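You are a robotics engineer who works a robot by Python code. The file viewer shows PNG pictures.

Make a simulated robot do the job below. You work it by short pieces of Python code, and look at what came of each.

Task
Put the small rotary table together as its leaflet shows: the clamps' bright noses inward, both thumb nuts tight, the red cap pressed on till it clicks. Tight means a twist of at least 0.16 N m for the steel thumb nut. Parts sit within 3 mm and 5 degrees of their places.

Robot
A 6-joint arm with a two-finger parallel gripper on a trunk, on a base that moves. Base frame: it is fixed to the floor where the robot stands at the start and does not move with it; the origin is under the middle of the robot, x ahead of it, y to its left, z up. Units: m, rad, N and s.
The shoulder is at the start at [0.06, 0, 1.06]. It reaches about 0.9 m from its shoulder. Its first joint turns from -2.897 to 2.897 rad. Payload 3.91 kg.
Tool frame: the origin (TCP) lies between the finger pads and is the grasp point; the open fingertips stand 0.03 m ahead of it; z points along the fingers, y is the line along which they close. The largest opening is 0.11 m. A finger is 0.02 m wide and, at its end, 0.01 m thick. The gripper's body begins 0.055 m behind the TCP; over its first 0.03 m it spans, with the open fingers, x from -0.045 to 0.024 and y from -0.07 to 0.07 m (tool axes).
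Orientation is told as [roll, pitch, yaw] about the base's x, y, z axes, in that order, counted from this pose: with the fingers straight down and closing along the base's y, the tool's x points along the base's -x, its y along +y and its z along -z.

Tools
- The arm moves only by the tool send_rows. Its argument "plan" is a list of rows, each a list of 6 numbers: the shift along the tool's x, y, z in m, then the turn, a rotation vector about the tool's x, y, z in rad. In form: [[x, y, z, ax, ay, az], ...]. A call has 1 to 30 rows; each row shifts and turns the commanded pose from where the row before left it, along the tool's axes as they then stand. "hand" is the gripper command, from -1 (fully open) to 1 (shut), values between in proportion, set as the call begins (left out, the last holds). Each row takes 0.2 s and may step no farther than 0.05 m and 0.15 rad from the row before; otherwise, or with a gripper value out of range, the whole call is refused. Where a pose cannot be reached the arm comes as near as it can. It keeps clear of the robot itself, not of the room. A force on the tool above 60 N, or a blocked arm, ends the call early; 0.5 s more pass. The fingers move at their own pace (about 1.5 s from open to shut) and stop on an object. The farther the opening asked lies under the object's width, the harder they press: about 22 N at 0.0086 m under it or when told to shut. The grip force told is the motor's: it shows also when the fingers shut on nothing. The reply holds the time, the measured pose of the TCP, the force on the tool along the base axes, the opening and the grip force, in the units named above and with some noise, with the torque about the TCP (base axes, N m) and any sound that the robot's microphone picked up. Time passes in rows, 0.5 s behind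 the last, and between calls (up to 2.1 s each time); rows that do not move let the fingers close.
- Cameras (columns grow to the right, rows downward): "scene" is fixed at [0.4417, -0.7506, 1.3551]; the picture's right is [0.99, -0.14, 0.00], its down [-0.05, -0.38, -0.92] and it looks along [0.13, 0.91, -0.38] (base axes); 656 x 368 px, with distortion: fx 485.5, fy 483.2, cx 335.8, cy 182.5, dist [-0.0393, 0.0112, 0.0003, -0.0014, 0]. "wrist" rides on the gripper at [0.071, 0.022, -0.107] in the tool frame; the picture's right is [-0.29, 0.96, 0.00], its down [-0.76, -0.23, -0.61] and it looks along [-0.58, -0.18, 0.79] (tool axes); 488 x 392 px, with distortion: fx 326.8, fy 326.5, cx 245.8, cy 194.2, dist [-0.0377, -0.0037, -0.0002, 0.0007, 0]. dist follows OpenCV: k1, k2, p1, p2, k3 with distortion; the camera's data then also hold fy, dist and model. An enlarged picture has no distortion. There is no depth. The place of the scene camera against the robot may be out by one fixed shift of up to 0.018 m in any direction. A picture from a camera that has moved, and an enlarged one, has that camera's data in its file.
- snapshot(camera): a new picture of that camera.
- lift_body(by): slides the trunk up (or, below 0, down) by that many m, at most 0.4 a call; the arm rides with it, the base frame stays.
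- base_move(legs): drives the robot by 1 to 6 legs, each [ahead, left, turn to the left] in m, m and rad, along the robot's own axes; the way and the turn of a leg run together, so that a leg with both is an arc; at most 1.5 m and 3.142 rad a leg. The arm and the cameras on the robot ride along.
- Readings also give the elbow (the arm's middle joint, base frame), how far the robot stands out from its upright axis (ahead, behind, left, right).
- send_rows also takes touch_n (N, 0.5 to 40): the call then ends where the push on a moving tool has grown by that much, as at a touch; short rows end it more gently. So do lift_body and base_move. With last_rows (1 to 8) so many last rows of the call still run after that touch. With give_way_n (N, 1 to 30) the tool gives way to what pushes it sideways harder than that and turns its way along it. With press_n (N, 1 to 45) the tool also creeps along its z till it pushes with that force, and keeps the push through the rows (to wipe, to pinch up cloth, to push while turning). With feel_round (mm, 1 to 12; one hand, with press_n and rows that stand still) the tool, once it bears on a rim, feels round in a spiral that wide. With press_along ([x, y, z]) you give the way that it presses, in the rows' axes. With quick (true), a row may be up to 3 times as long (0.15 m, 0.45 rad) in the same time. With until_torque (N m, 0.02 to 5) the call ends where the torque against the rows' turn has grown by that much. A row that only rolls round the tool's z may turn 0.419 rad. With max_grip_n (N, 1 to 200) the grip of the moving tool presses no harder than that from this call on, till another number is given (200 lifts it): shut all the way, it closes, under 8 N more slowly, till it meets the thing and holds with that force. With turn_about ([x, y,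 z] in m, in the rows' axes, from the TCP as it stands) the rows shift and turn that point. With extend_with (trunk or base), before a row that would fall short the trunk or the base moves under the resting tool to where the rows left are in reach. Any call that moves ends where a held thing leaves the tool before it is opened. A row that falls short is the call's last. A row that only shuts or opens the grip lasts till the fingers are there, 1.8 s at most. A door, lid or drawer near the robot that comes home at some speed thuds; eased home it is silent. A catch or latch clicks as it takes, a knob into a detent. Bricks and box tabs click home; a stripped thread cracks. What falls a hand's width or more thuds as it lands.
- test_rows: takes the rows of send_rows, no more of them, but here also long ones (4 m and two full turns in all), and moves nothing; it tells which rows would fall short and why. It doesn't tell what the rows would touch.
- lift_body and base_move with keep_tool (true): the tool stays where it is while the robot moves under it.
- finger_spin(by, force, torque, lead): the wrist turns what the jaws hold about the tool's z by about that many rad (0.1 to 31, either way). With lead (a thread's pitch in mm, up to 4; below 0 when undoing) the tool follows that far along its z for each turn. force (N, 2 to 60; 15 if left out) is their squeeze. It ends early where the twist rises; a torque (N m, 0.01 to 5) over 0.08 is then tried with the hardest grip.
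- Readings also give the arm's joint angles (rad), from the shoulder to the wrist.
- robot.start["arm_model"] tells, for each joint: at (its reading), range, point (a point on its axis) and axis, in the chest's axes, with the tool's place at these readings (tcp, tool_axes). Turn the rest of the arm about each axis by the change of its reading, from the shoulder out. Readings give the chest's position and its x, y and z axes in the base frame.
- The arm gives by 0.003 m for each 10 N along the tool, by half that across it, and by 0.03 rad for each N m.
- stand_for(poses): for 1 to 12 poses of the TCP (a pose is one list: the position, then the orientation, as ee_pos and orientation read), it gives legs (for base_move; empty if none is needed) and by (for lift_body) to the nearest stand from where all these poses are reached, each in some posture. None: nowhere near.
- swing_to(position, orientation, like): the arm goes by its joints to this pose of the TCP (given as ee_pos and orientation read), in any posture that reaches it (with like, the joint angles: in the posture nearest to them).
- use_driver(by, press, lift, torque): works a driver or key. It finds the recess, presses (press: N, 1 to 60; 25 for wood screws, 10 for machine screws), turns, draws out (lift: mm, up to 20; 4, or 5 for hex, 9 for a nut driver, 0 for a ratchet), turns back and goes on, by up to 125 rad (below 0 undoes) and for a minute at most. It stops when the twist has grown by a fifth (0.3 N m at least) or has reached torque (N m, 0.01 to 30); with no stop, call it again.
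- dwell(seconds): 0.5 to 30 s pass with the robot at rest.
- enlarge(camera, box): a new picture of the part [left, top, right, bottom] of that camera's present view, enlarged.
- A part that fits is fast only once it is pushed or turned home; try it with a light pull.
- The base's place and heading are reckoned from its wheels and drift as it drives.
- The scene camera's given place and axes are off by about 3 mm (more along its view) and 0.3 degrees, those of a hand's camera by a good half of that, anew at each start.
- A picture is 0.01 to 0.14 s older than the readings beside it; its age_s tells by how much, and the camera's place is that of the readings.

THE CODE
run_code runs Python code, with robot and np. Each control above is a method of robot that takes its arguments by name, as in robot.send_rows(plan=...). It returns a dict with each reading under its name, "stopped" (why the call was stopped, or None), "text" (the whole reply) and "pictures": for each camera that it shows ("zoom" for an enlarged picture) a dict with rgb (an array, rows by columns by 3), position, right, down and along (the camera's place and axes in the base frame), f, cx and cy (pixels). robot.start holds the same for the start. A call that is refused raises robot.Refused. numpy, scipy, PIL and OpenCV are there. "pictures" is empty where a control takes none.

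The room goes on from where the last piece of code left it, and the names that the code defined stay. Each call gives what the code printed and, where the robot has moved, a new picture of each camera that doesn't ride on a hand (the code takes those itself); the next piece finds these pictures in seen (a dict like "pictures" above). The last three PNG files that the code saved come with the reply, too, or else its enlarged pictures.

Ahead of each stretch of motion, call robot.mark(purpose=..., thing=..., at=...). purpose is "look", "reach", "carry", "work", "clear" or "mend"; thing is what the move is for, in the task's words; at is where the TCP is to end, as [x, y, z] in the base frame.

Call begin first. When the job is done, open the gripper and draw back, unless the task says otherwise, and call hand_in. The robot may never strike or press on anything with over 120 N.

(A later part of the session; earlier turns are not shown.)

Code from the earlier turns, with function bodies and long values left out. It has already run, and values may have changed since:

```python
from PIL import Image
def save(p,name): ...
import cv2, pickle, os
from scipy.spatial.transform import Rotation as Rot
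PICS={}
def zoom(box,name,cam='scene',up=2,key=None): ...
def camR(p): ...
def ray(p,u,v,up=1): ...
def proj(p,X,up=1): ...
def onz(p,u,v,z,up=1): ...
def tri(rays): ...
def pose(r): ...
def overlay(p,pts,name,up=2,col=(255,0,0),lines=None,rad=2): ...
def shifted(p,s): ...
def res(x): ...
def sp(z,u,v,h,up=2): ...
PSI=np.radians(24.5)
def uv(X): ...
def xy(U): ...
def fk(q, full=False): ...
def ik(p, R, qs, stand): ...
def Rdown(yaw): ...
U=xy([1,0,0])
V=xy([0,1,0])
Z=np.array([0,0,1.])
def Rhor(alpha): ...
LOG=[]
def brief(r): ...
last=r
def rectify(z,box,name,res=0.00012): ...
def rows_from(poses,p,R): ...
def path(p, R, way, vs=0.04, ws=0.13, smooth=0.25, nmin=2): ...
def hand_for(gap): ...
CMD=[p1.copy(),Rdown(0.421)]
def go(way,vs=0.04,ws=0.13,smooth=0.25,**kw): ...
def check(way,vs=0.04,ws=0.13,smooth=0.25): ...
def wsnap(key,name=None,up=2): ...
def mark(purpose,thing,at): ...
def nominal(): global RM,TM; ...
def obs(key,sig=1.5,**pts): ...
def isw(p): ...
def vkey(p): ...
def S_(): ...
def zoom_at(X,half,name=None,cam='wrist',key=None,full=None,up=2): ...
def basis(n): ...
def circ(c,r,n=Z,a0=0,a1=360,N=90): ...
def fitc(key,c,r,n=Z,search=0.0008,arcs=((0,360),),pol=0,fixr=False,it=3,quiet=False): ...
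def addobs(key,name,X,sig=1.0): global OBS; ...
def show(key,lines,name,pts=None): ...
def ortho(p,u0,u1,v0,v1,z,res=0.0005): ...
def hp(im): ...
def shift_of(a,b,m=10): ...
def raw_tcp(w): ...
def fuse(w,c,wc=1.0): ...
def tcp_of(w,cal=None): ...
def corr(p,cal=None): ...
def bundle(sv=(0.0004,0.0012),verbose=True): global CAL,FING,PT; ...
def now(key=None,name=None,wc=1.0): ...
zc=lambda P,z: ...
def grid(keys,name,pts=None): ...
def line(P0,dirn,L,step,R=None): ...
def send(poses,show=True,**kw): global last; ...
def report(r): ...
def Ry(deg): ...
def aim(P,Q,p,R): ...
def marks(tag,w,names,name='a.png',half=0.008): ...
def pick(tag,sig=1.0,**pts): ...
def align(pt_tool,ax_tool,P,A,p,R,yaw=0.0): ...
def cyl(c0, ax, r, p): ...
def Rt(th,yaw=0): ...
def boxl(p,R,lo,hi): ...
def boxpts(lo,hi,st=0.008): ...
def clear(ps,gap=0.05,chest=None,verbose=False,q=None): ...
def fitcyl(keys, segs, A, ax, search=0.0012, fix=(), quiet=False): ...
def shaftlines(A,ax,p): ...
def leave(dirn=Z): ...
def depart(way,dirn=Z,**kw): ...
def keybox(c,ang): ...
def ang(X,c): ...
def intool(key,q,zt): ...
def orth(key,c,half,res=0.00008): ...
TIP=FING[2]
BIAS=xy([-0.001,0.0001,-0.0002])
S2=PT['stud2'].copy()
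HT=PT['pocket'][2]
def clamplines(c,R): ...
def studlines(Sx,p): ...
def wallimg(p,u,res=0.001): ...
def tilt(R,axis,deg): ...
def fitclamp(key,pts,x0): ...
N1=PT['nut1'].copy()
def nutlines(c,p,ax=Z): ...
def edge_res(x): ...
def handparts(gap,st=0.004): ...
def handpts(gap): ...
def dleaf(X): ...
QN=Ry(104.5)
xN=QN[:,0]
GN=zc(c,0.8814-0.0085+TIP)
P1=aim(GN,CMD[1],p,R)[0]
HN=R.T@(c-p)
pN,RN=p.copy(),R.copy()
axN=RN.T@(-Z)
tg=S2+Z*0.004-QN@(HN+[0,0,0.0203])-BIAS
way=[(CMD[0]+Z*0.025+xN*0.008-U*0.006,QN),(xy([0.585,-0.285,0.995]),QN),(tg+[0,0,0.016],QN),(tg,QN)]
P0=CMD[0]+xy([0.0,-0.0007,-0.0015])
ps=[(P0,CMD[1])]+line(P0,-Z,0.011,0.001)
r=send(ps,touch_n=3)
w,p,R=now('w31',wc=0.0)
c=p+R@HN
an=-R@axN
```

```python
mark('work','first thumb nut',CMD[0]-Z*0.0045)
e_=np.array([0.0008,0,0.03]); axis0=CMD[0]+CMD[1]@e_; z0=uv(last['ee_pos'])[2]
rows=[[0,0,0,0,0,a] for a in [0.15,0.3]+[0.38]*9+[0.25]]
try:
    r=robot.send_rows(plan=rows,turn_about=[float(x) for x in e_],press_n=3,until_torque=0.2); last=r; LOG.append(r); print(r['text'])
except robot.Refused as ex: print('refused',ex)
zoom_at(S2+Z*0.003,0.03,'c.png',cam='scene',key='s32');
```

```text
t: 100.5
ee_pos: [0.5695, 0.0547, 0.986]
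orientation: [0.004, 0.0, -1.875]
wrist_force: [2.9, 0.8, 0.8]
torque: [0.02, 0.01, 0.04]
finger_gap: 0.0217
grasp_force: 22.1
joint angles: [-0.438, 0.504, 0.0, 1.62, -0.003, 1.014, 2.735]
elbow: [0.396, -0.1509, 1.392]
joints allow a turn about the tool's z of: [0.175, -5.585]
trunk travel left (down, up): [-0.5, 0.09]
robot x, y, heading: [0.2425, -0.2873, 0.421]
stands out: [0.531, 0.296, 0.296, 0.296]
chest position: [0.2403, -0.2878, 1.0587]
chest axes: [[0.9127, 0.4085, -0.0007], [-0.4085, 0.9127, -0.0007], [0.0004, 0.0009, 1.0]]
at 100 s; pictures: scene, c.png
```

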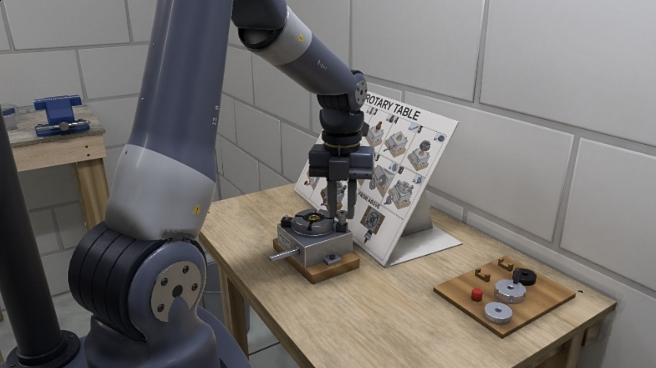

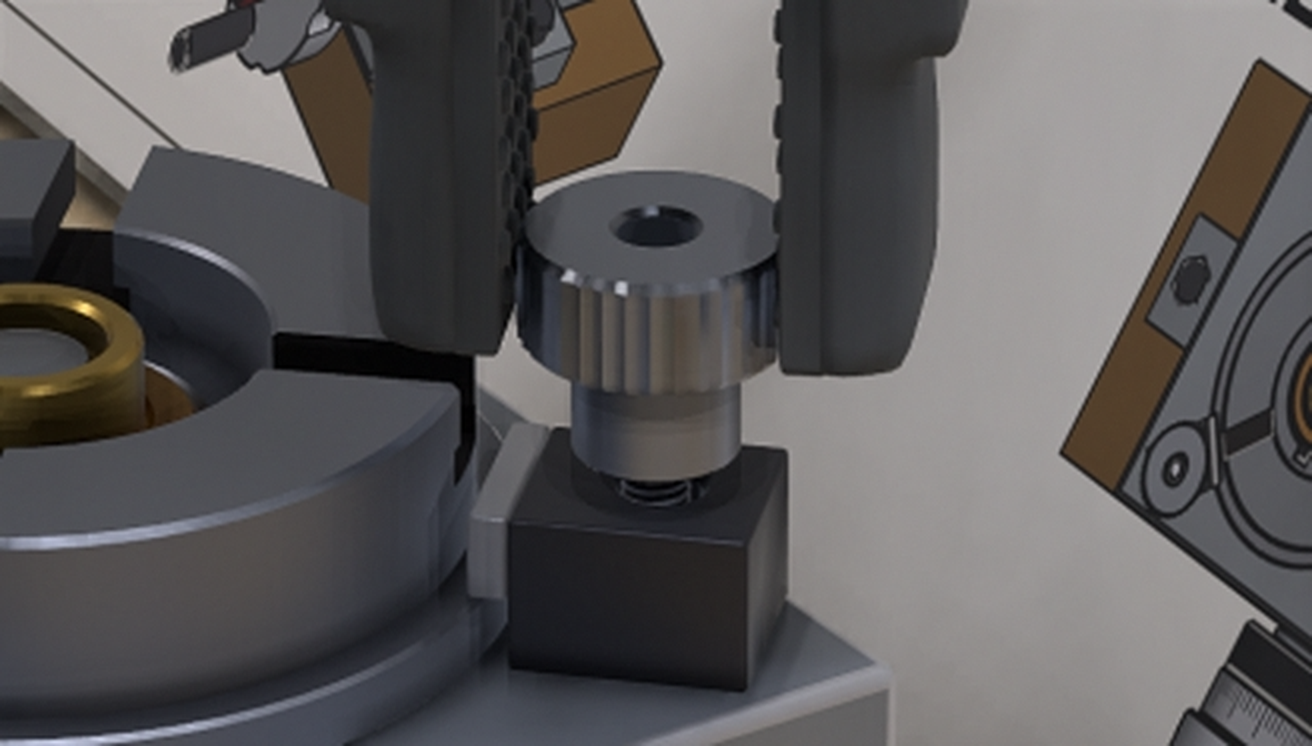

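```python
Rz_=Rot.from_rotvec(CMD[1][:,2]*4.12).as_matrix(); Qc=Rz_@CMD[1]; Pc=axis0-Qc@e_; Pc[2]=CMD[0][2]-0.0009
print('cmd now',uv(Pc),'reading',uv(last['ee_pos']),'axis cmd',uv(axis0)); Qs=CMD[1].copy(); CMD[0],CMD[1]=Pc,Qc
w,p,R=now('w32',wc=0.5); zoom_at(S2+Z*0.018,0.02,None,key='w32n',full=w); c,_=fitc('w32n',p+R@HN,0.00387,search=0.0008); print(R.T@(c-p))
Pcen=axis0-Qs@np.array([0,0,0.03]); Pcen[2]=Pc[2]; Pcen+=np.array([0.0002,0,0])
d=Qc.T@(Pcen-Pc); print(d)
rows=[[0,0,0,0,0,0],[float(d[0]),float(d[1]),float(d[2]),0,0,-0.14]]+[[0,0,0,0,0,-a] for a in [0.31]+[0.38]*9+[0.25]]
r=robot.send_rows(plan=rows,hand=hand_for(0.030)); last=r; LOG.append(r); report(r); CMD[0],CMD[1]=Pcen,Qs
```

```text
cmd now [ 0.5424 -0.1875  0.9857] reading [ 0.5409 -0.1864  0.986 ] axis cmd [ 0.543  -0.1869  0.9566]
tcp uv [ 0.5415 -0.1867  0.986 ] vs cmd mm [-0.903   0.7643  0.2749] rot mrad [-1.2767 -4.2639 -6.179 ]
w32n c [ 542.4282 -185.9709  965.43  ] r 3.87 inl 0.88
[0.0011 0.0001 0.0205]
[0.0009 0.0002 0.    ]
t: 103.8; orientation: [0.001, -0.001, 2.252]; wrist_force: [0.0, -0.1, -0.9]; torque: [0.0, -0.02, -0.02]; finger_gap: 0.0295; grasp_force: 0.1; joint angles: [-0.436, 0.506, 0.0, 1.62, 0.002, 1.016, -1.396] | uv [ 0.5408 -0.1864  0.9855] | chest z 1.0587
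at 104 s; pictures: scene, 288_zoom.png
```

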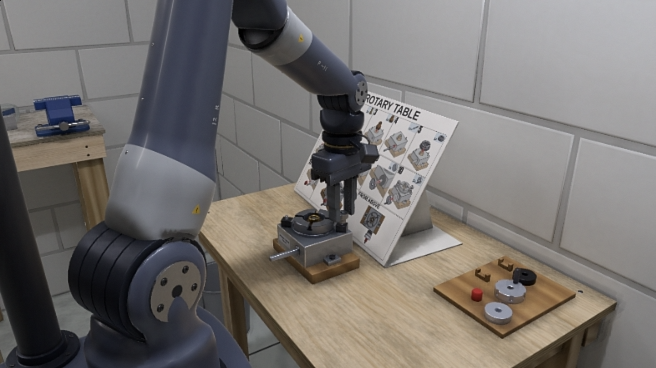

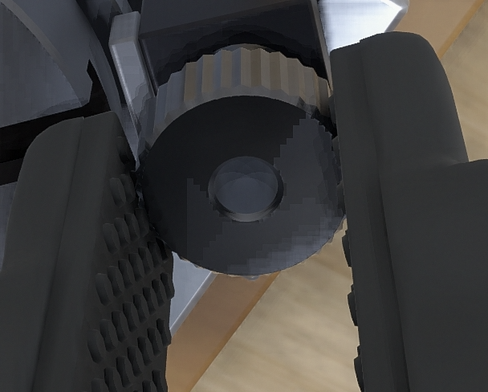

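```python
r=robot.finger_spin(by=28,force=15,torque=0.24,lead=1.0); last=r; LOG.append(r); print(r['text']); print(uv(r['ee_pos']))
zoom_at(S2+Z*0.003,0.03,'c.png',cam='scene',key='s33');
```

```text
t: 168.7
ee_pos: [0.5696, 0.0552, 0.9818]
orientation: [-0.01, 0.009, -1.77]
wrist_force: [0.3, -0.1, 0.5]
mean force: [-0.2, -0.22, -0.18]
torque: [-0.01, -0.02, 0.02]
finger_gap: 0.0348
grasp_force: 0.1
joint angles: [-0.429, 0.511, 0.0, 1.623, 0.016, 1.002, 2.611]
elbow: [0.3966, -0.151, 1.3912]
trunk travel left (down, up): [-0.5, 0.09]
robot x, y, heading: [0.2425, -0.2873, 0.421]
stands out: [0.528, 0.296, 0.296, 0.296]
chest position: [0.24, -0.2877, 1.0587]
chest axes: [[0.9127, 0.4086, -0.0006], [-0.4086, 0.9127, -0.0008], [0.0002, 0.001, 1.0]]
fingers rolled: 22.864
strokes: 8
[ 0.5412 -0.186   0.9818]
at 169 s; pictures: scene, c.png
```

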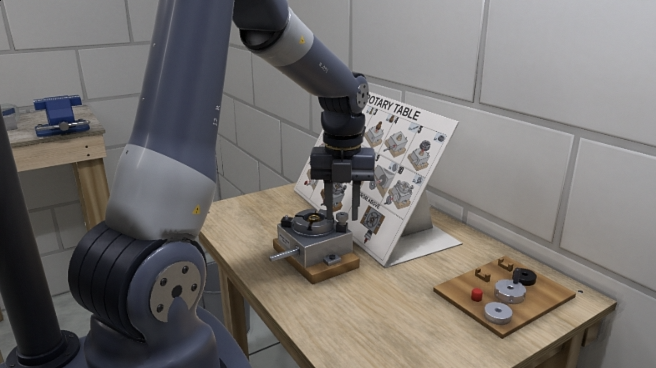

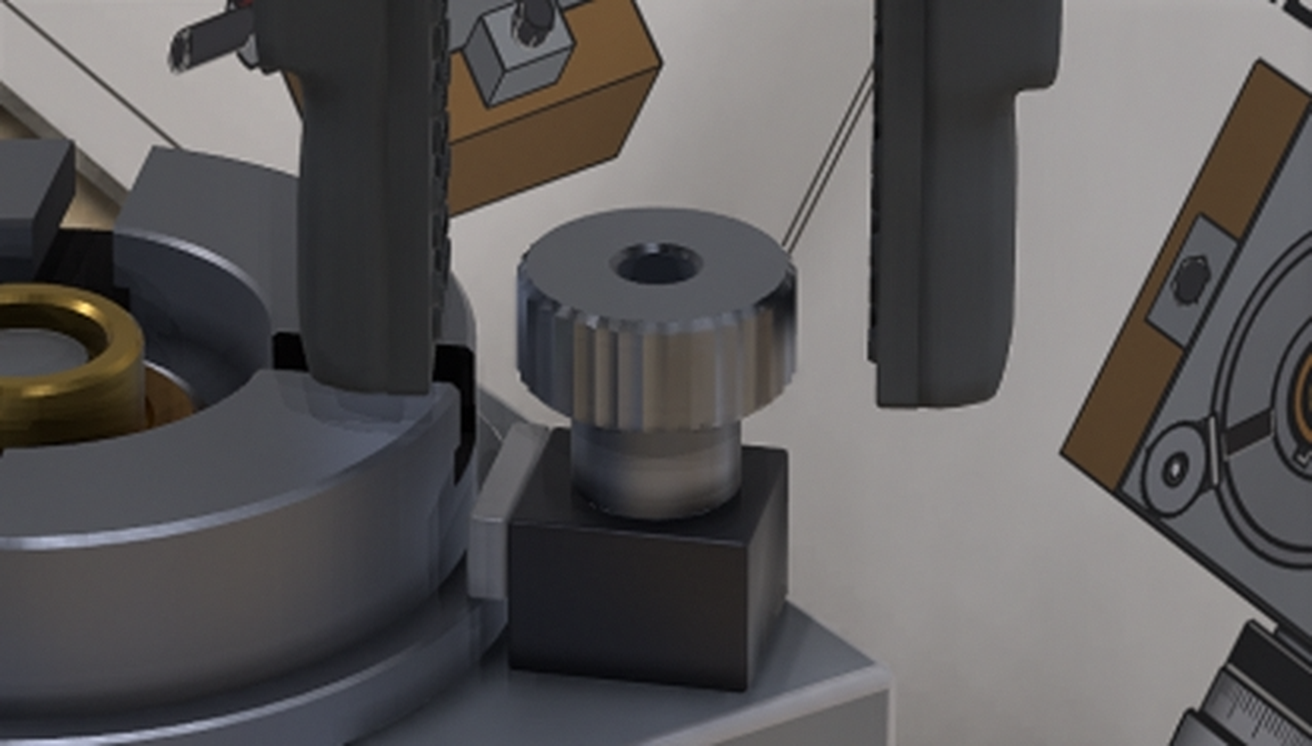

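```python
print({k:v for k,v in r.items() if k not in('text','pictures')})
r=robot.finger_spin(by=8,force=15,torque=0.24,lead=1.0); last=r; LOG.append(r); print(r['text']); print(uv(r['ee_pos']), r['stopped'])
zoom_at(S2+Z*0.003,0.03,'c.png',cam='scene',key='s34');
```

```text
{'stopped': None, 't': 168.7, 'ee_pos': [0.5696, 0.0552, 0.9818], 'orientation': [-0.01, 0.009, -1.77], 'wrist_force': [0.3, -0.1, 0.5], 'mean force': [-0.2, -0.22, -0.18], 'torque': [-0.01, -0.02, 0.02], 'finger_gap': 0.0348, 'grasp_force': 0.1, 'joint angles': [-0.429, 0.511, 0.0, 1.623, 0.016, 1.002, 2.611], 'elbow': [0.3966, -0.151, 1.3912], 'trunk travel left (down, up)': [-0.5, 0.09], 'robot x, y, heading': [0.2425, -0.2873, 0.421], 'stands out': [0.528, 0.296, 0.296, 0.296], 'chest position': [0.24, -0.2877, 1.0587], 'chest axes': [[0.9127, 0.4086, -0.0006], [-0.4086, 0.9127, -0.0008], [0.0002, 0.001, 1.0]], 'fingers rolled': 22.864, 'strokes': 8}
t: 204.4
ee_pos: [0.5706, 0.0542, 0.9808]
orientation: [0.006, 0.004, -0.345]
wrist_force: [0.3, 0.1, -0.1]
mean force: [0.08, -0.05, 0.18]
torque: [-0.04, 0.01, 0.02]
finger_gap: 0.0348
grasp_force: 0.0
joint angles: [-0.431, 0.513, 0.0, 1.621, 0.007, 1.002, 1.194]
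elbow: [0.396, -0.1468, 1.3921]
trunk travel left (down, up): [-0.5, 0.09]
robot x, y, heading: [0.2425, -0.2873, 0.421]
stands out: [0.499, 0.296, 0.296, 0.296]
chest position: [0.24, -0.2877, 1.0587]
chest axes: [[0.9127, 0.4086, -0.0006], [-0.4086, 0.9127, -0.0008], [0.0002, 0.001, 1.0]]
fingers rolled: 7.994
strokes: 4
[ 0.5417 -0.1873  0.9808] None
at 204 s; pictures: scene, c.png
```

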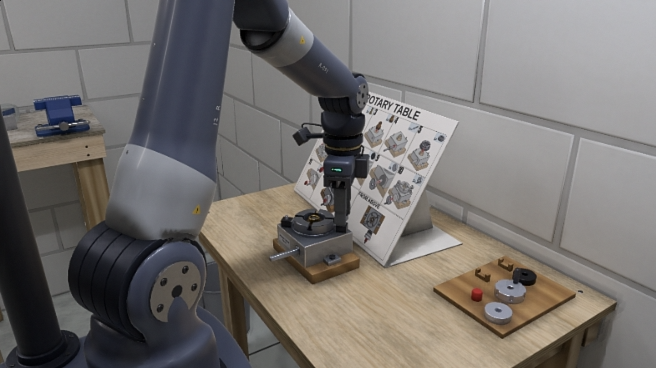

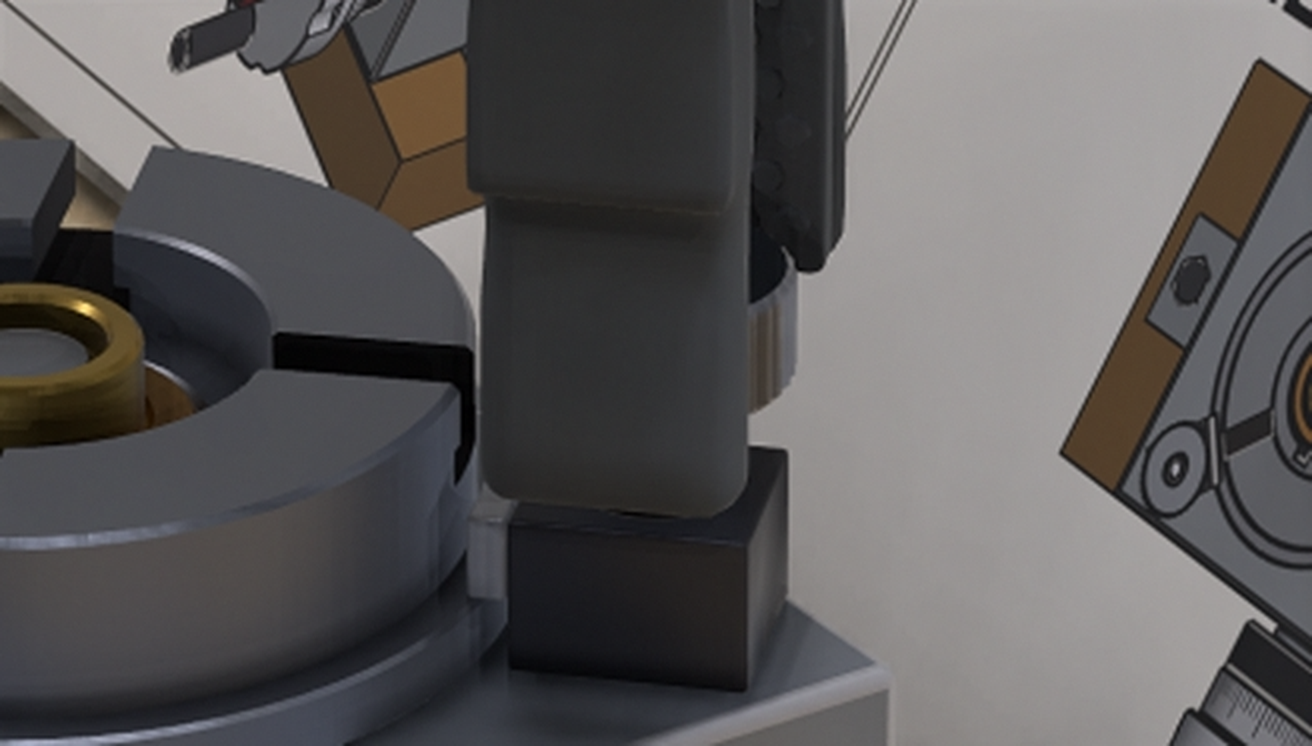

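```python
pm,Rm=pose(last); CMD[0],CMD[1]=pm-BIAS,Rm
w,p,R=now('w34',wc=0); z=zoom_at(zc(S2,0.961),0.02,'a.png',key='w34n',full=w); c,_=fitc('w34n',zc(S2,0.9615),0.00387,search=0.0015); print(R.T@(c-p))
A=corr(PICS['s33']); B=corr(PICS['s34'])
Image.fromarray(np.hstack([cv2.resize(PICS[k]['rgb'][100:290,330:430],None,fx=4,fy=4,interpolation=cv2.INTER_CUBIC) for k in('s33','s34')])).save('b.png')
```

```text
tcp uv [ 0.5417 -0.1873  0.9812] vs cmd mm [-1.0468  0.0737  0.2178] rot mrad [ 0.8468 -1.0389 -0.8646]
w34n c [ 540.9499 -186.3775  961.5   ] r 3.87 inl 1.00
[0.0011 0.     0.0197]
at 204 s; pictures: a.png, b.png
```

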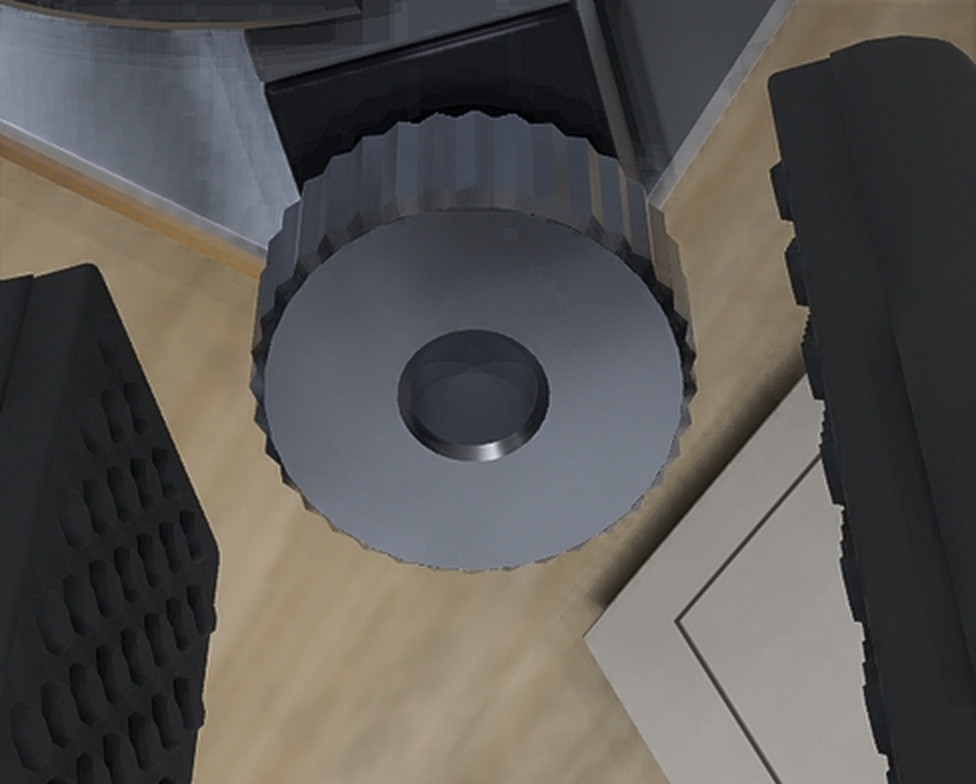

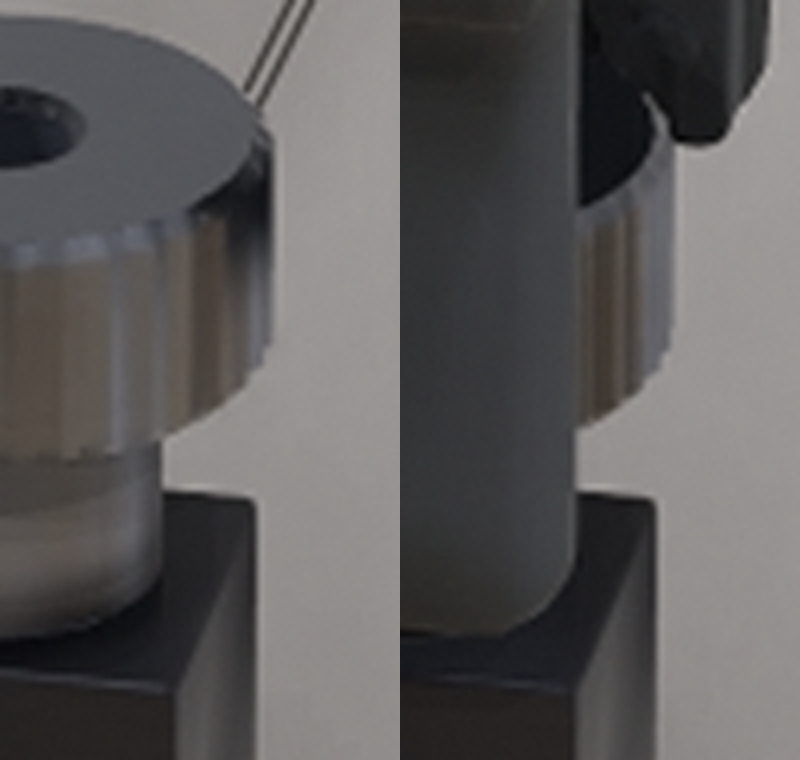

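```python
mark('work','first thumb nut',CMD[0])
r=send([tuple(CMD)],hand=1.0,max_grip_n=200)
e_=np.array([0.0009,0,0.03]); axis0=CMD[0]+CMD[1]@e_
r=robot.send_rows(plan=[[0,0,0,0,0,0.06]]*12,turn_about=[float(x) for x in e_],until_torque=0.2); last=r; LOG.append(r); report(r)
w,p,R=now('w35',wc=0); z=zoom_at(zc(S2,0.961),0.02,'a.png',key='w35n',full=w)
```

```text
t: 205.1; orientation: [0.011, 0.005, -0.347]; wrist_force: [0.4, 3.1, 0.7]; mean force: [0.23, 1.09, -0.05]; torque: [0.0, -0.01, 0.0]; finger_gap: 0.0216; grasp_force: 21.7; joint angles: [-0.429, 0.511, 0.0, 1.627, 0.01, 0.995, 1.19] | uv [ 0.5416 -0.1871  0.9809] | chest z 1.0587
t: 209.7; orientation: [-0.001, 0.009, -1.06]; wrist_force: [-0.7, -0.3, -0.3]; torque: [0.04, 0.05, 0.16]; finger_gap: 0.0217; grasp_force: 22.7; joint angles: [-0.429, 0.513, 0.0, 1.623, 0.01, 1.002, 1.904] | uv [ 0.5421 -0.1869  0.9813] | chest z 1.0587
tcp uv [ 0.5421 -0.1872  0.981 ] vs cmd mm [-0.6025  0.212  -0.0319] rot mrad [  -2.5638    7.2248 -714.5897]
at 210 s; pictures: scene, a.png
```

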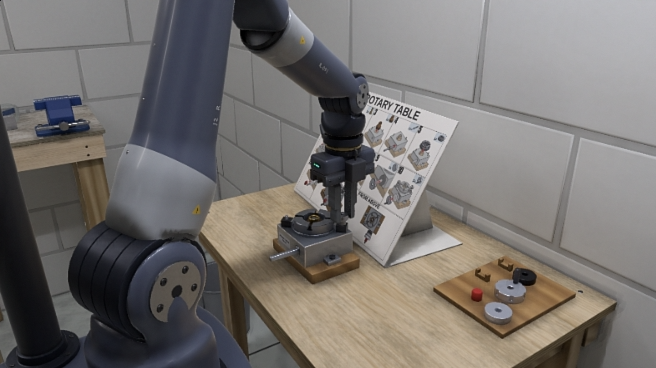

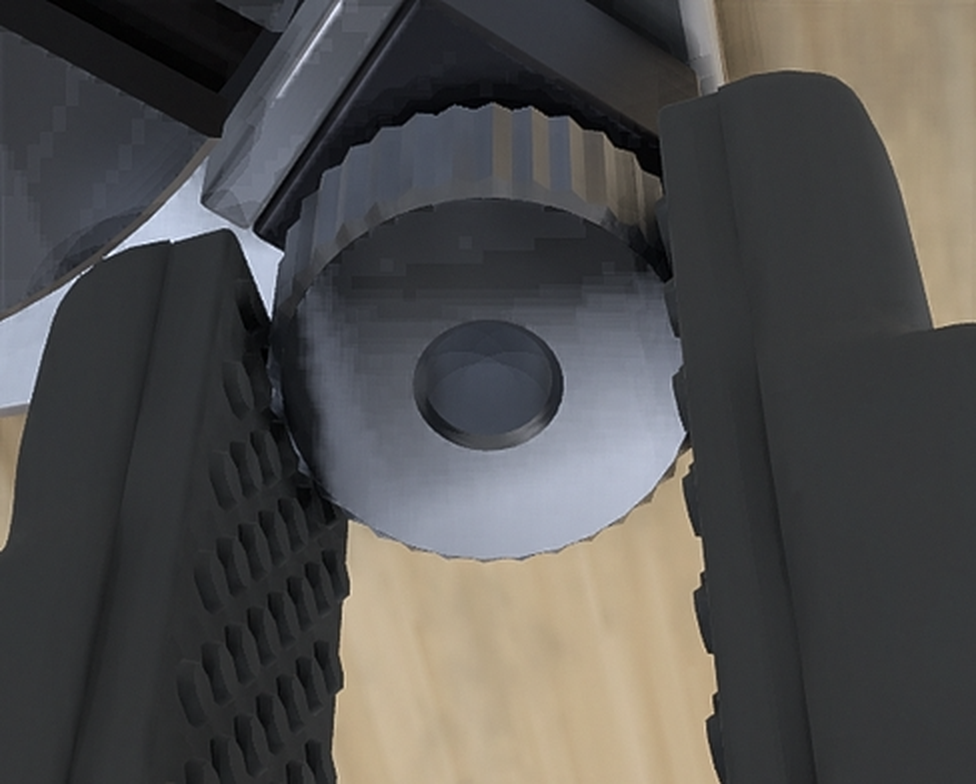

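```python
T=[]
for i in range(8):
    r=robot.dwell(seconds=0.5); last=r; T.append(r['torque'][2])
print(r['text']); print(T,np.mean(T))
```

```text
t: 213.8
ee_pos: [0.5708, 0.0547, 0.9813]
orientation: [-0.001, 0.009, -1.061]
wrist_force: [-0.2, -1.0, -0.2]
mean force: [-0.34, -0.16, 0.21]
torque: [-0.04, 0.03, 0.04]
finger_gap: 0.0217
grasp_force: 22.2
joint angles: [-0.429, 0.513, 0.0, 1.623, 0.009, 1.002, 1.908]
elbow: [0.3943, -0.1497, 1.3908]
trunk travel left (down, up): [-0.5, 0.09]
robot x, y, heading: [0.2425, -0.2873, 0.421]
stands out: [0.5, 0.296, 0.296, 0.296]
chest position: [0.24, -0.2877, 1.0587]
chest axes: [[0.9127, 0.4086, -0.0006], [-0.4086, 0.9127, -0.0008], [0.0002, 0.001, 1.0]]
[0.1, 0.07, 0.03, -0.01, 0.05, 0.11, 0.02, 0.04] 0.051250000000000004
at 214 s; pictures: scene
```

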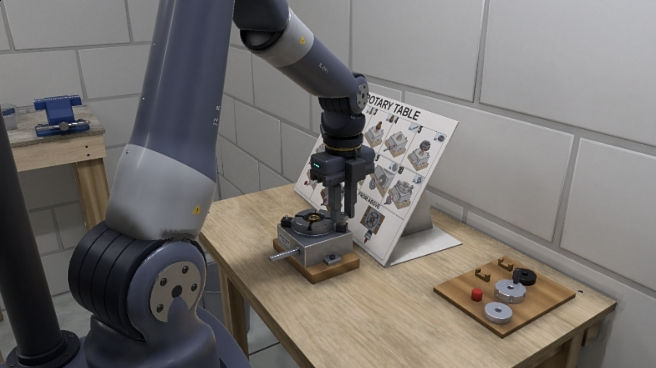

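```python
r=robot.send_rows(plan=[[0,0,0,0,0,0.055]]*8,turn_about=[float(x) for x in e_],until_torque=0.16); last=r; LOG.append(r); report(r)
w,p,R=now('w36',wc=0); z=zoom_at(zc(S2,0.961),0.02,None,key='w36n',full=w)
def knurl(key):
    c,_=fitc(key,zc(S2,0.9615),0.00387,search=0.0015,quiet=True); z_=corr(PICS[key]); pt,Rt_=tcp_of(PICS[key])
    az=np.arctan2(*uv(z_['position']-c)[[1,0]]); t=az+np.radians(np.arange(-50,50,0.1)); zz=np.arange(-0.011,-0.0002,0.00005)
    X=c+0.0113*(np.cos(t)[None,:,None]*U+np.sin(t)[None,:,None]*V)+zz[:,None,None]*Z; q=proj(z_,X.reshape(-1,3)).astype(np.float32)
    im=cv2.remap(z_['rgb'],q[:,0].reshape(len(zz),-1),q[:,1].reshape(len(zz),-1),cv2.INTER_CUBIC)
    for a in range(-360,360,10):
        x=int((a-np.degrees(t[0]))*10)
        if 0<=x<1000: cv2.line(im,(x,0),(x,12),(0,255,0),1)
    return (255*(im/255.)**0.6).astype(np.uint8)
Image.fromarray(np.vstack([knurl(k) for k in('w34n','w35n','w36n')])).save('a.png')
```

```text
t: 216.4; orientation: [-0.001, 0.008, -1.507]; wrist_force: [0.7, -0.1, -0.3]; torque: [-0.04, 0.06, 0.09]; finger_gap: 0.0213; grasp_force: 22.0; joint angles: [-0.429, 0.51, 0.0, 1.63, 0.007, 0.995, 2.353] | uv [ 0.5417 -0.1864  0.9801] | chest z 1.0587
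tcp uv [ 0.541  -0.1875  0.9805] vs cmd mm [-1.667  -0.1289 -0.4549] rot mrad [    0.79       6.8428 -1162.0692]
at 216 s; pictures: scene, a.png
```

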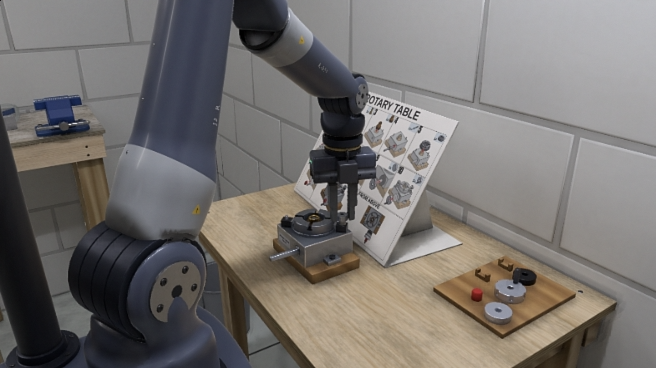

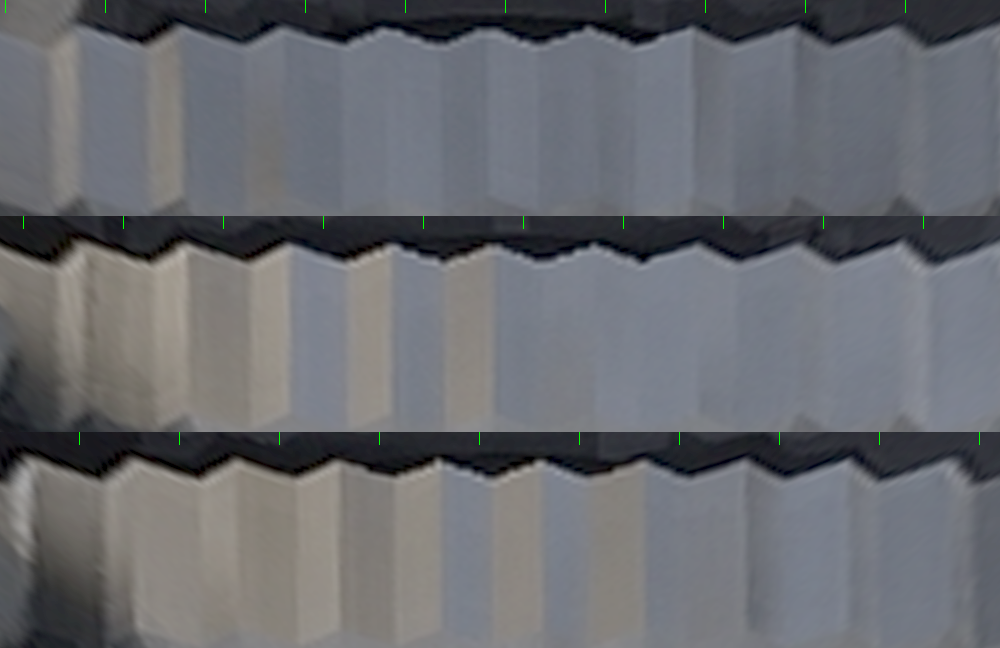

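```python
pm,Rm=pose(last); CMD[0],CMD[1]=p-BIAS,Rm
c,_=fitc('w36n',zc(S2,0.9615),0.00387,search=0.0015); off=R.T@(c-p); print(off)
Qv=Ry(np.degrees(last['orientation'][2]-PSI)+70)
Pn=CMD[0]+R@np.array([off[0],off[1],0])*0.8
r=send([tuple(CMD)]+path(*CMD,[(Pn,Qv)],ws=0.14),hand=hand_for(0.029))
r=send([tuple(CMD)],hand=1.0)
r=robot.send_rows(plan=[[0,0,0,0,0,0.05]]*10,until_torque=0.165); last=r; LOG.append(r); report(r)
```

```text
w36n c [ 542.0371 -185.3194  961.5   ] r 3.86 inl 0.67
[0.0023 0.0001 0.0191]
t: 219.5; orientation: [0.002, 0.0, -0.286]; wrist_force: [-0.2, -0.8, -0.3]; torque: [-0.02, 0.0, 0.01]; finger_gap: 0.0292; grasp_force: 0.0; joint angles: [-0.436, 0.515, 0.0, 1.621, 0.0, 1.004, 1.141] | uv [ 0.5423 -0.185   0.9802] | chest z 1.0587
t: 220.0; orientation: [0.0, 0.0, -0.286]; wrist_force: [-1.0, -0.2, 0.1]; mean force: [0.3, -0.16, 0.03]; torque: [0.04, -0.03, 0.01]; finger_gap: 0.0217; grasp_force: 21.9; joint angles: [-0.436, 0.515, 0.0, 1.62, 0.0, 1.005, 1.141] | uv [ 0.5422 -0.1851  0.9805] | chest z 1.0587
t: 223.7; orientation: [-0.003, -0.001, -0.78]; wrist_force: [-0.7, -1.7, -0.1]; torque: [-0.1, 0.08, 0.05]; finger_gap: 0.0212; grasp_force: 22.4; joint angles: [-0.438, 0.517, 0.0, 1.616, -0.002, 1.011, 1.639] | uv [ 0.5421 -0.1849  0.9803] | chest z 1.0587
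at 224 s; pictures: scene
```

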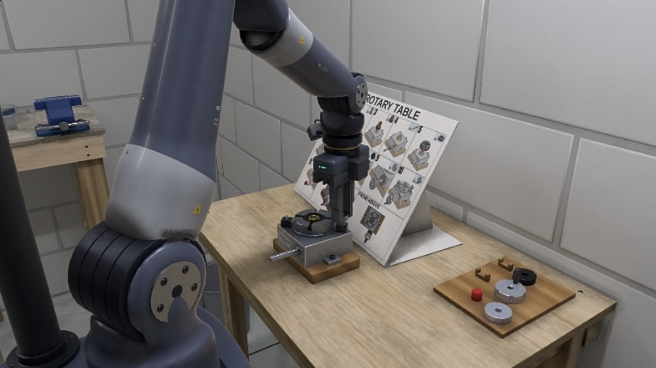

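```python
w,p,R=now('w37',wc=0); zoom_at(zc(S2,0.961),0.02,None,key='w37n',full=w)
CMD[0],CMD[1]=p-BIAS,pose(last)[1]
mark('work','first thumb nut (light pull as a check)',CMD[0]+Z*0.006)
r=send(line(CMD[0].copy(),Z,0.0065,0.0013)+[(CMD[0]+Z*0.0065,CMD[1])]*3)
w,p,R=now('w38',wc=0); zoom_at(zc(S2,0.961),0.02,None,key='w38n',full=w)
for k in('w37','w38'):
    pt,Rt_=tcp_of(PICS[k]); c,_=fitc(k+'n',zc(S2,0.9615),0.00387,search=0.002); print(Rt_.T@(c-pt), intool(k+'n',proj(corr(PICS[k+'n']),c,2)[0],0.02))
Image.fromarray(np.vstack([knurl(k) for k in('w36n','w37n')])).save('a.png')
```

```text
tcp uv [ 0.5421 -0.1854  0.9805] vs cmd mm [-0.6301  0.5884 -0.2237] rot mrad [  -2.4272    0.5444 -496.2562]
t: 225.4; orientation: [-0.003, 0.001, -0.782]; wrist_force: [-1.4, -1.1, -12.4]; mean force: [-0.57, -0.74, -12.3]; torque: [-0.05, 0.05, -0.03]; finger_gap: 0.0212; grasp_force: 22.2; joint angles: [-0.436, 0.51, 0.0, 1.616, 0.0, 1.018, 1.641] | uv [ 0.5419 -0.1852  0.9849] | chest z 1.0587
tcp uv [ 0.5417 -0.1861  0.9847] vs cmd mm [-1.4535 -0.5774 -2.4929] rot mrad [ 0.8216  1.2015 -2.4958]
w37n c [ 542.0711 -184.9317  961.5   ] r 3.85 inl 0.99
[0.0005 0.0001 0.019 ] [-0.0001 -0.      0.02  ]
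w38n c [ 541.6427 -186.3674  961.5   ] r 3.89 inl 0.98
[-0.0003 -0.0001  0.0232] [0.0016 0.0005 0.02  ]
at 225 s; pictures: scene, a.png
```

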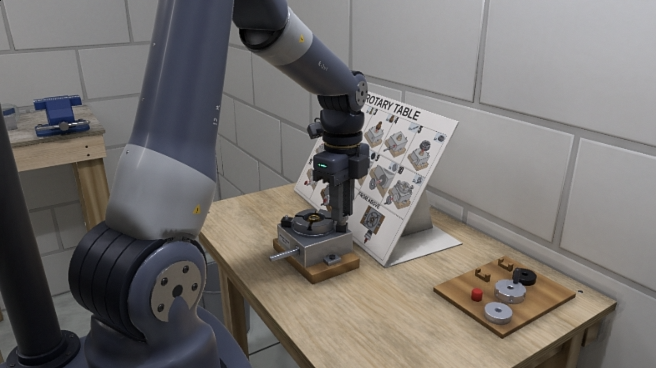

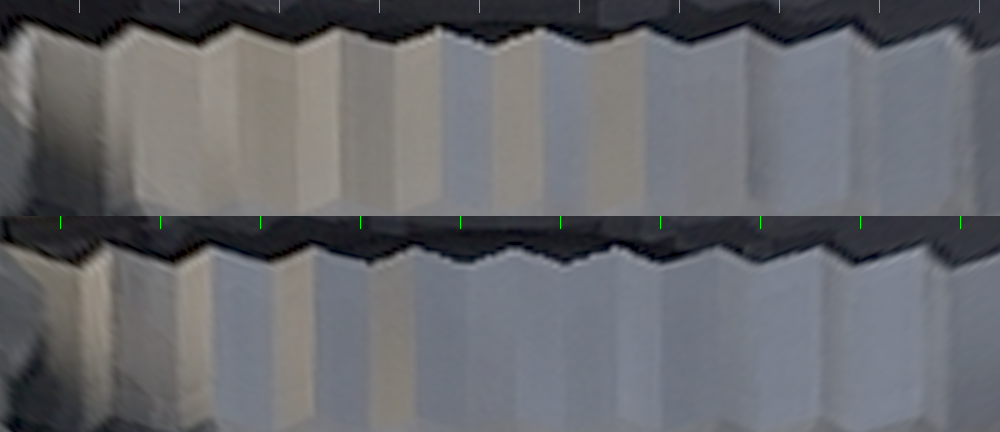

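```python
mark('mend','first thumb nut (deeper grip to tighten)',zc(CMD[0],0.9726))
Qa=Ry(-28); Pd=zc(CMD[0],0.9726)
r=send([tuple(CMD)]+path(*CMD,[(CMD[0]-Z*0.002,Qa),(Pd,Qa)],vs=0.006,ws=0.14,smooth=0.1),hand=hand_for(0.028),touch_n=8)
w,p,R=now('w39'); zoom_at(zc(S2,0.961),0.025,'a.png',key='w39n',full=w); zoom_at(S2+Z*0.003,0.03,'c.png',cam='scene',key='s39')
c,_=fitc('w39n',zc(S2,0.9615),0.00387,search=0.002); print(R.T@(c-p))
```

```text
t: 229.2; orientation: [0.003, 0.005, -0.064]; wrist_force: [0.4, -0.7, 0.6]; torque: [-0.03, 0.01, -0.02]; finger_gap: 0.0283; grasp_force: 0.1; joint angles: [-0.433, 0.529, 0.0, 1.63, 0.005, 0.981, 0.916] | uv [ 0.5423 -0.1865  0.9719] | chest z 1.0587
tcp uv [ 0.5425 -0.1861  0.9722] vs cmd mm [-0.6518 -0.621  -0.4132] rot mrad [ 4.7586  4.4028 -4.0133]
w39n c [ 541.8944 -185.6123  961.5   ] r 3.85 inl 0.98
[0.0007 0.0001 0.0107]
at 229 s; pictures: scene, a.png, c.png
```

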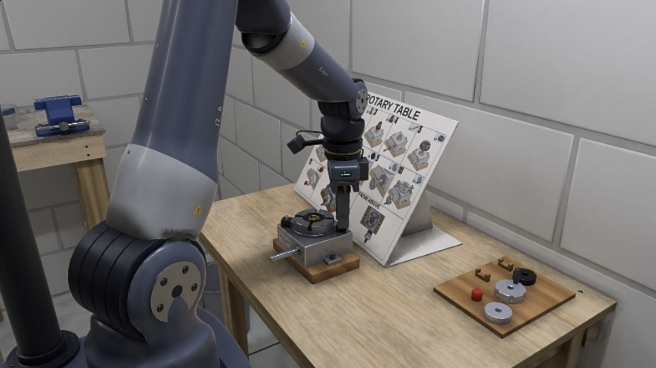

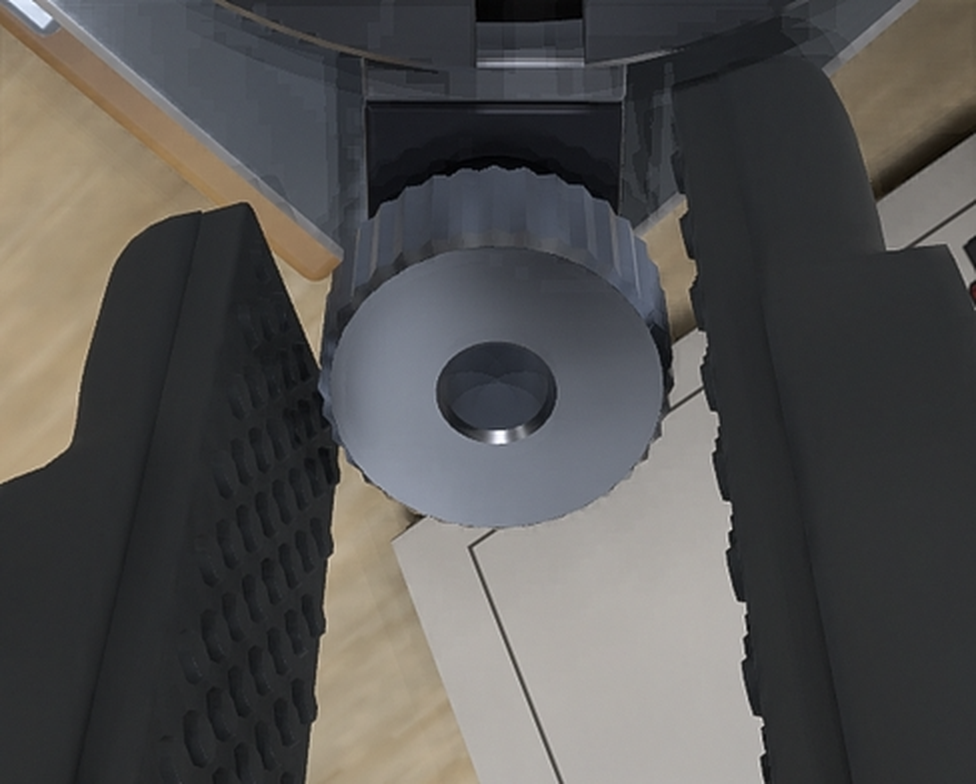

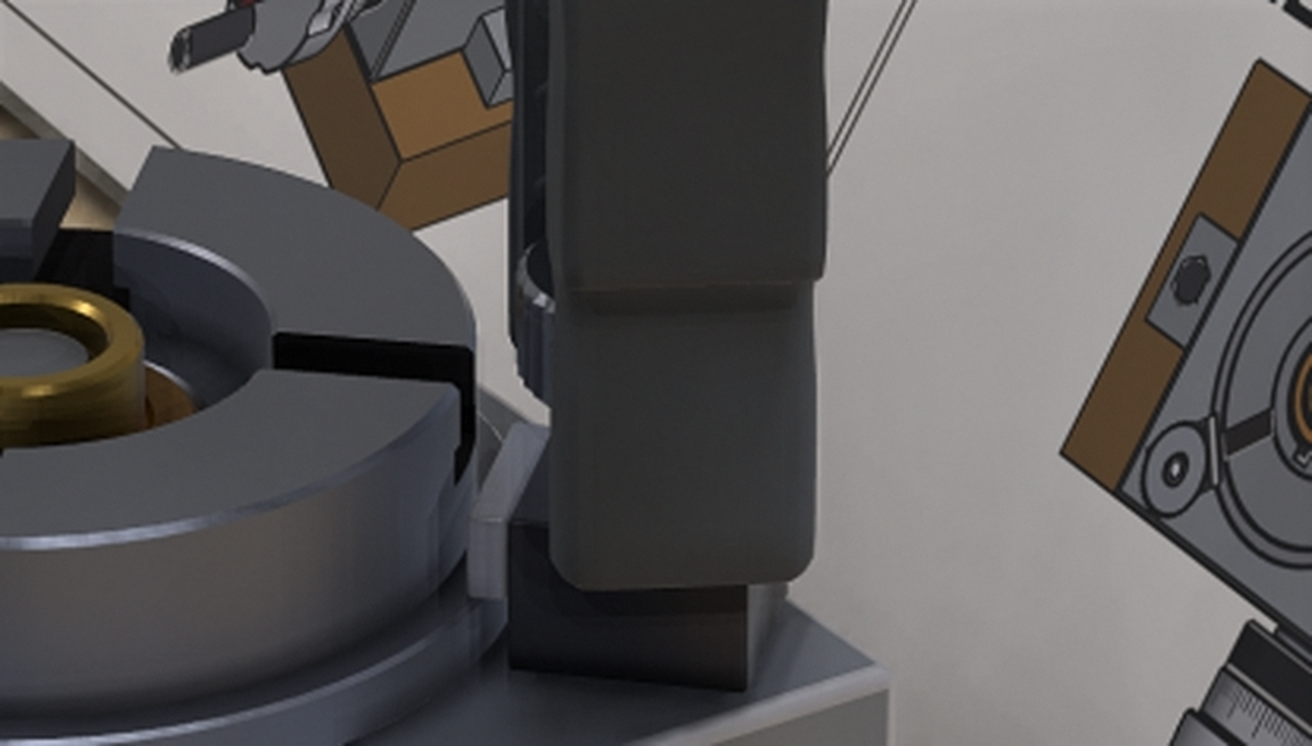

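```python
mark('work','first thumb nut',CMD[0])
r=send([tuple(CMD)],hand=1.0)
Q1=Rot.from_rotvec(CMD[1][:,2]*0.611).as_matrix()@CMD[1]
r=robot.send_rows(plan=[[0,0,0,0,0,0.0611]]*10,until_torque=0.22); last=r; LOG.append(r); report(r)
w=wsnap('w40'); fuse(w,CMD,0); zoom_at(zc(S2,0.961),0.02,None,key='w40n',full=w)
Image.fromarray(np.vstack([knurl(k) for k in('w39n','w40n')])).save('a.png')
```

```text
t: 229.8; orientation: [-0.001, 0.004, -0.066]; wrist_force: [-0.9, -2.2, 0.5]; mean force: [0.2, -1.41, 0.23]; torque: [-0.11, 0.02, 0.02]; finger_gap: 0.0215; grasp_force: 22.1; joint angles: [-0.435, 0.531, 0.0, 1.627, 0.003, 0.986, 0.92] | uv [ 0.5423 -0.1864  0.9722] | chest z 1.0587
t: 233.7; orientation: [0.001, -0.001, -0.668]; wrist_force: [-0.1, -2.0, 1.3]; torque: [-0.01, -0.02, 0.15]; finger_gap: 0.0215; grasp_force: 21.9; joint angles: [-0.438, 0.531, 0.0, 1.628, 0.0, 0.984, 1.525] | uv [ 0.542  -0.186   0.9723] | chest z 1.0587
at 234 s; pictures: scene, a.png
```

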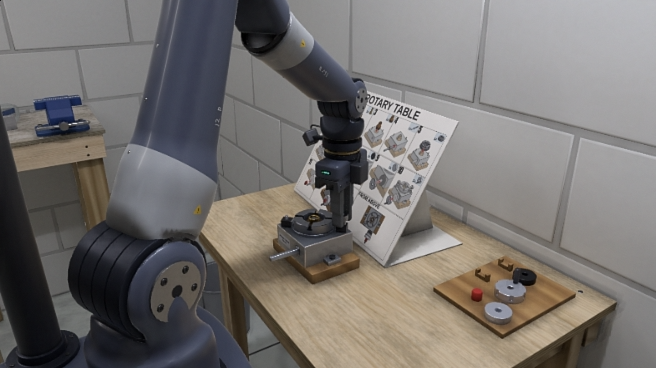

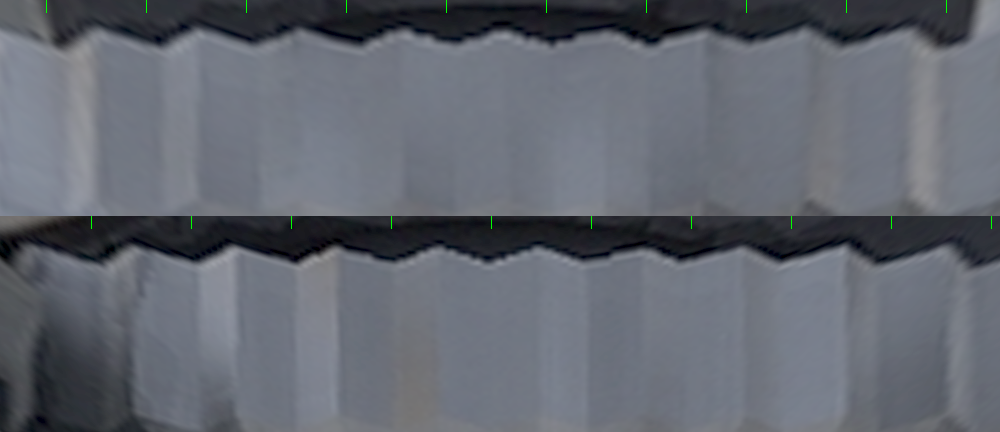

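```python
CMD[1]=Q1
mark('mend','first thumb nut (fingertips on its top to tighten)',zc(CMD[0],0.99))
Pu=zc(CMD[0],0.9935)+xy([-0.0003,0.0003,0])
r=send([tuple(CMD)]+path(*CMD,[(zc(CMD[0],0.983),Ry(-55)),(Pu,Ry(-35))],vs=0.008,ws=0.14,smooth=0.1),hand=hand_for(0.028))
r=send([tuple(CMD)],hand=hand_for(0.015))
w,p,R=now('w41'); zoom_at(zc(S2,0.961),0.02,'a.png',key='w41n',full=w)
c,_=fitc('w41n',zc(S2,0.9615),0.00387,search=0.002); print(R.T@(c-p))
```

```text
t: 235.6; orientation: [0.005, 0.002, -0.184]; wrist_force: [-0.4, 0.2, 0.0]; torque: [0.04, 0.01, 0.0]; finger_gap: 0.0282; grasp_force: 0.0; joint angles: [-0.436, 0.492, 0.0, 1.607, 0.005, 1.038, 1.042] | uv [ 0.5416 -0.1842  0.9936] | chest z 1.0587
t: 236.2; orientation: [0.003, 0.002, -0.183]; wrist_force: [0.5, -0.9, -0.5]; mean force: [-0.32, -0.14, -0.04]; torque: [-0.02, 0.01, 0.02]; finger_gap: 0.0155; grasp_force: 0.0; joint angles: [-0.438, 0.494, 0.0, 1.607, 0.003, 1.038, 1.042] | uv [ 0.5429 -0.1853  0.9937] | chest z 1.0587
tcp uv [ 0.5418 -0.1854  0.9933] vs cmd mm [-1.0343 -0.2617 -0.2001] rot mrad [ 3.2065  1.4207 -0.9408]
w41n c [ 541.6753 -185.9597  961.5   ] r 3.86 inl 0.99
[-0.0002 -0.0006  0.0318]
at 236 s; pictures: scene, a.png
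```

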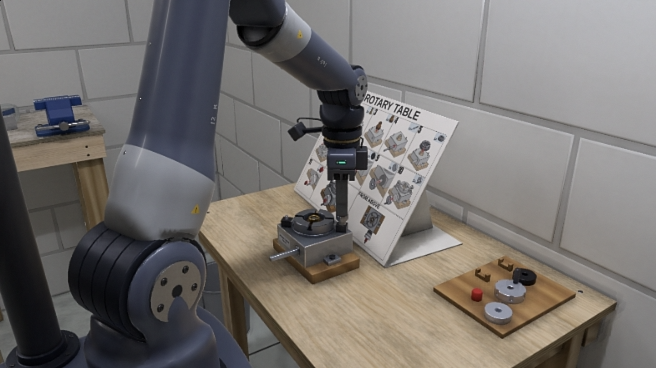

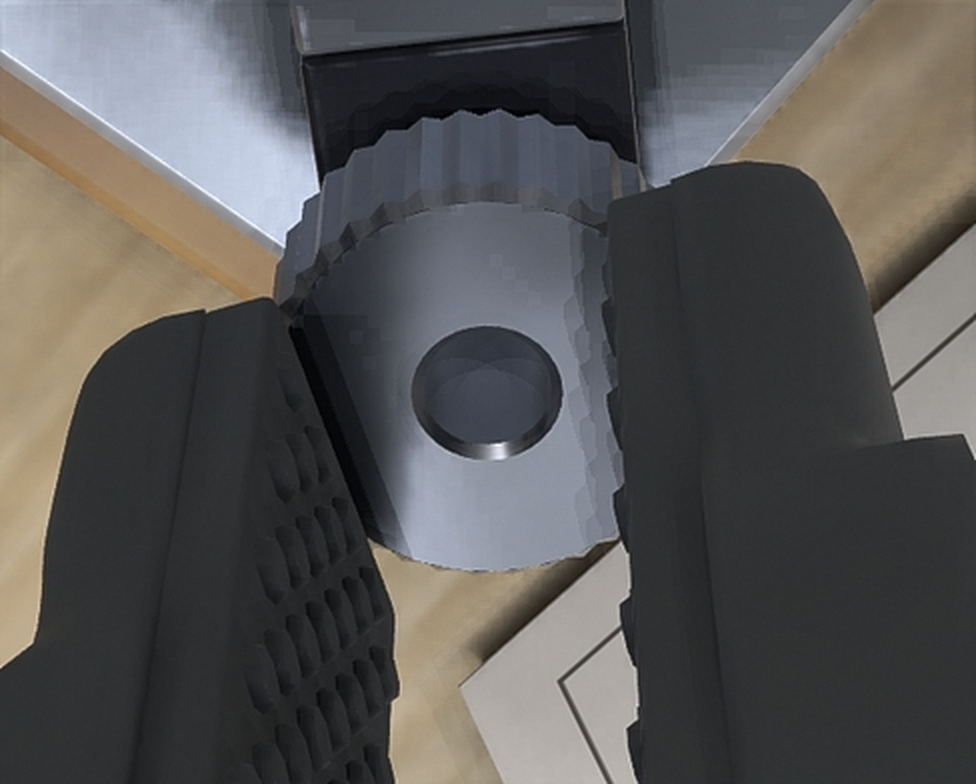

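```python
mark('work','first thumb nut',zc(CMD[0],0.99))
r=send([(CMD[0]+CMD[1]@np.array([0,-0.0005,0.0025]),CMD[1])],hand=hand_for(0.012))
r=robot.send_rows(plan=[[0]*6]*6,press_n=40); last=r; LOG.append(r); report(r)
w=wsnap('w42'); fuse(w,CMD,0); zoom_at(zc(S2,0.961),0.02,'a.png',key='w42n',full=w); zoom_at(S2+Z*0.003,0.03,'c.png',cam='scene',key='s42');
```

```text
t: 237.0; orientation: [0.0, 0.001, -0.184]; wrist_force: [-0.3, 0.3, 0.4]; torque: [-0.02, -0.01, -0.02]; finger_gap: 0.0124; grasp_force: 0.1; joint angles: [-0.436, 0.497, 0.0, 1.611, 0.003, 1.031, 1.042] | uv [ 0.5412 -0.1849  0.9908] | chest z 1.0587
t: 238.4; orientation: [0.002, -0.005, -0.186]; wrist_force: [-2.7, -2.3, 40.1]; mean force: [-1.69, -1.21, 28.17]; torque: [-0.3, 0.15, -0.01]; finger_gap: 0.0125; grasp_force: 0.4; joint angles: [-0.438, 0.506, 0.0, 1.606, -0.002, 1.026, 1.045] | uv [ 0.542  -0.1858  0.9901] | chest z 1.0598
at 238 s; pictures: scene, a.png, c.png
```

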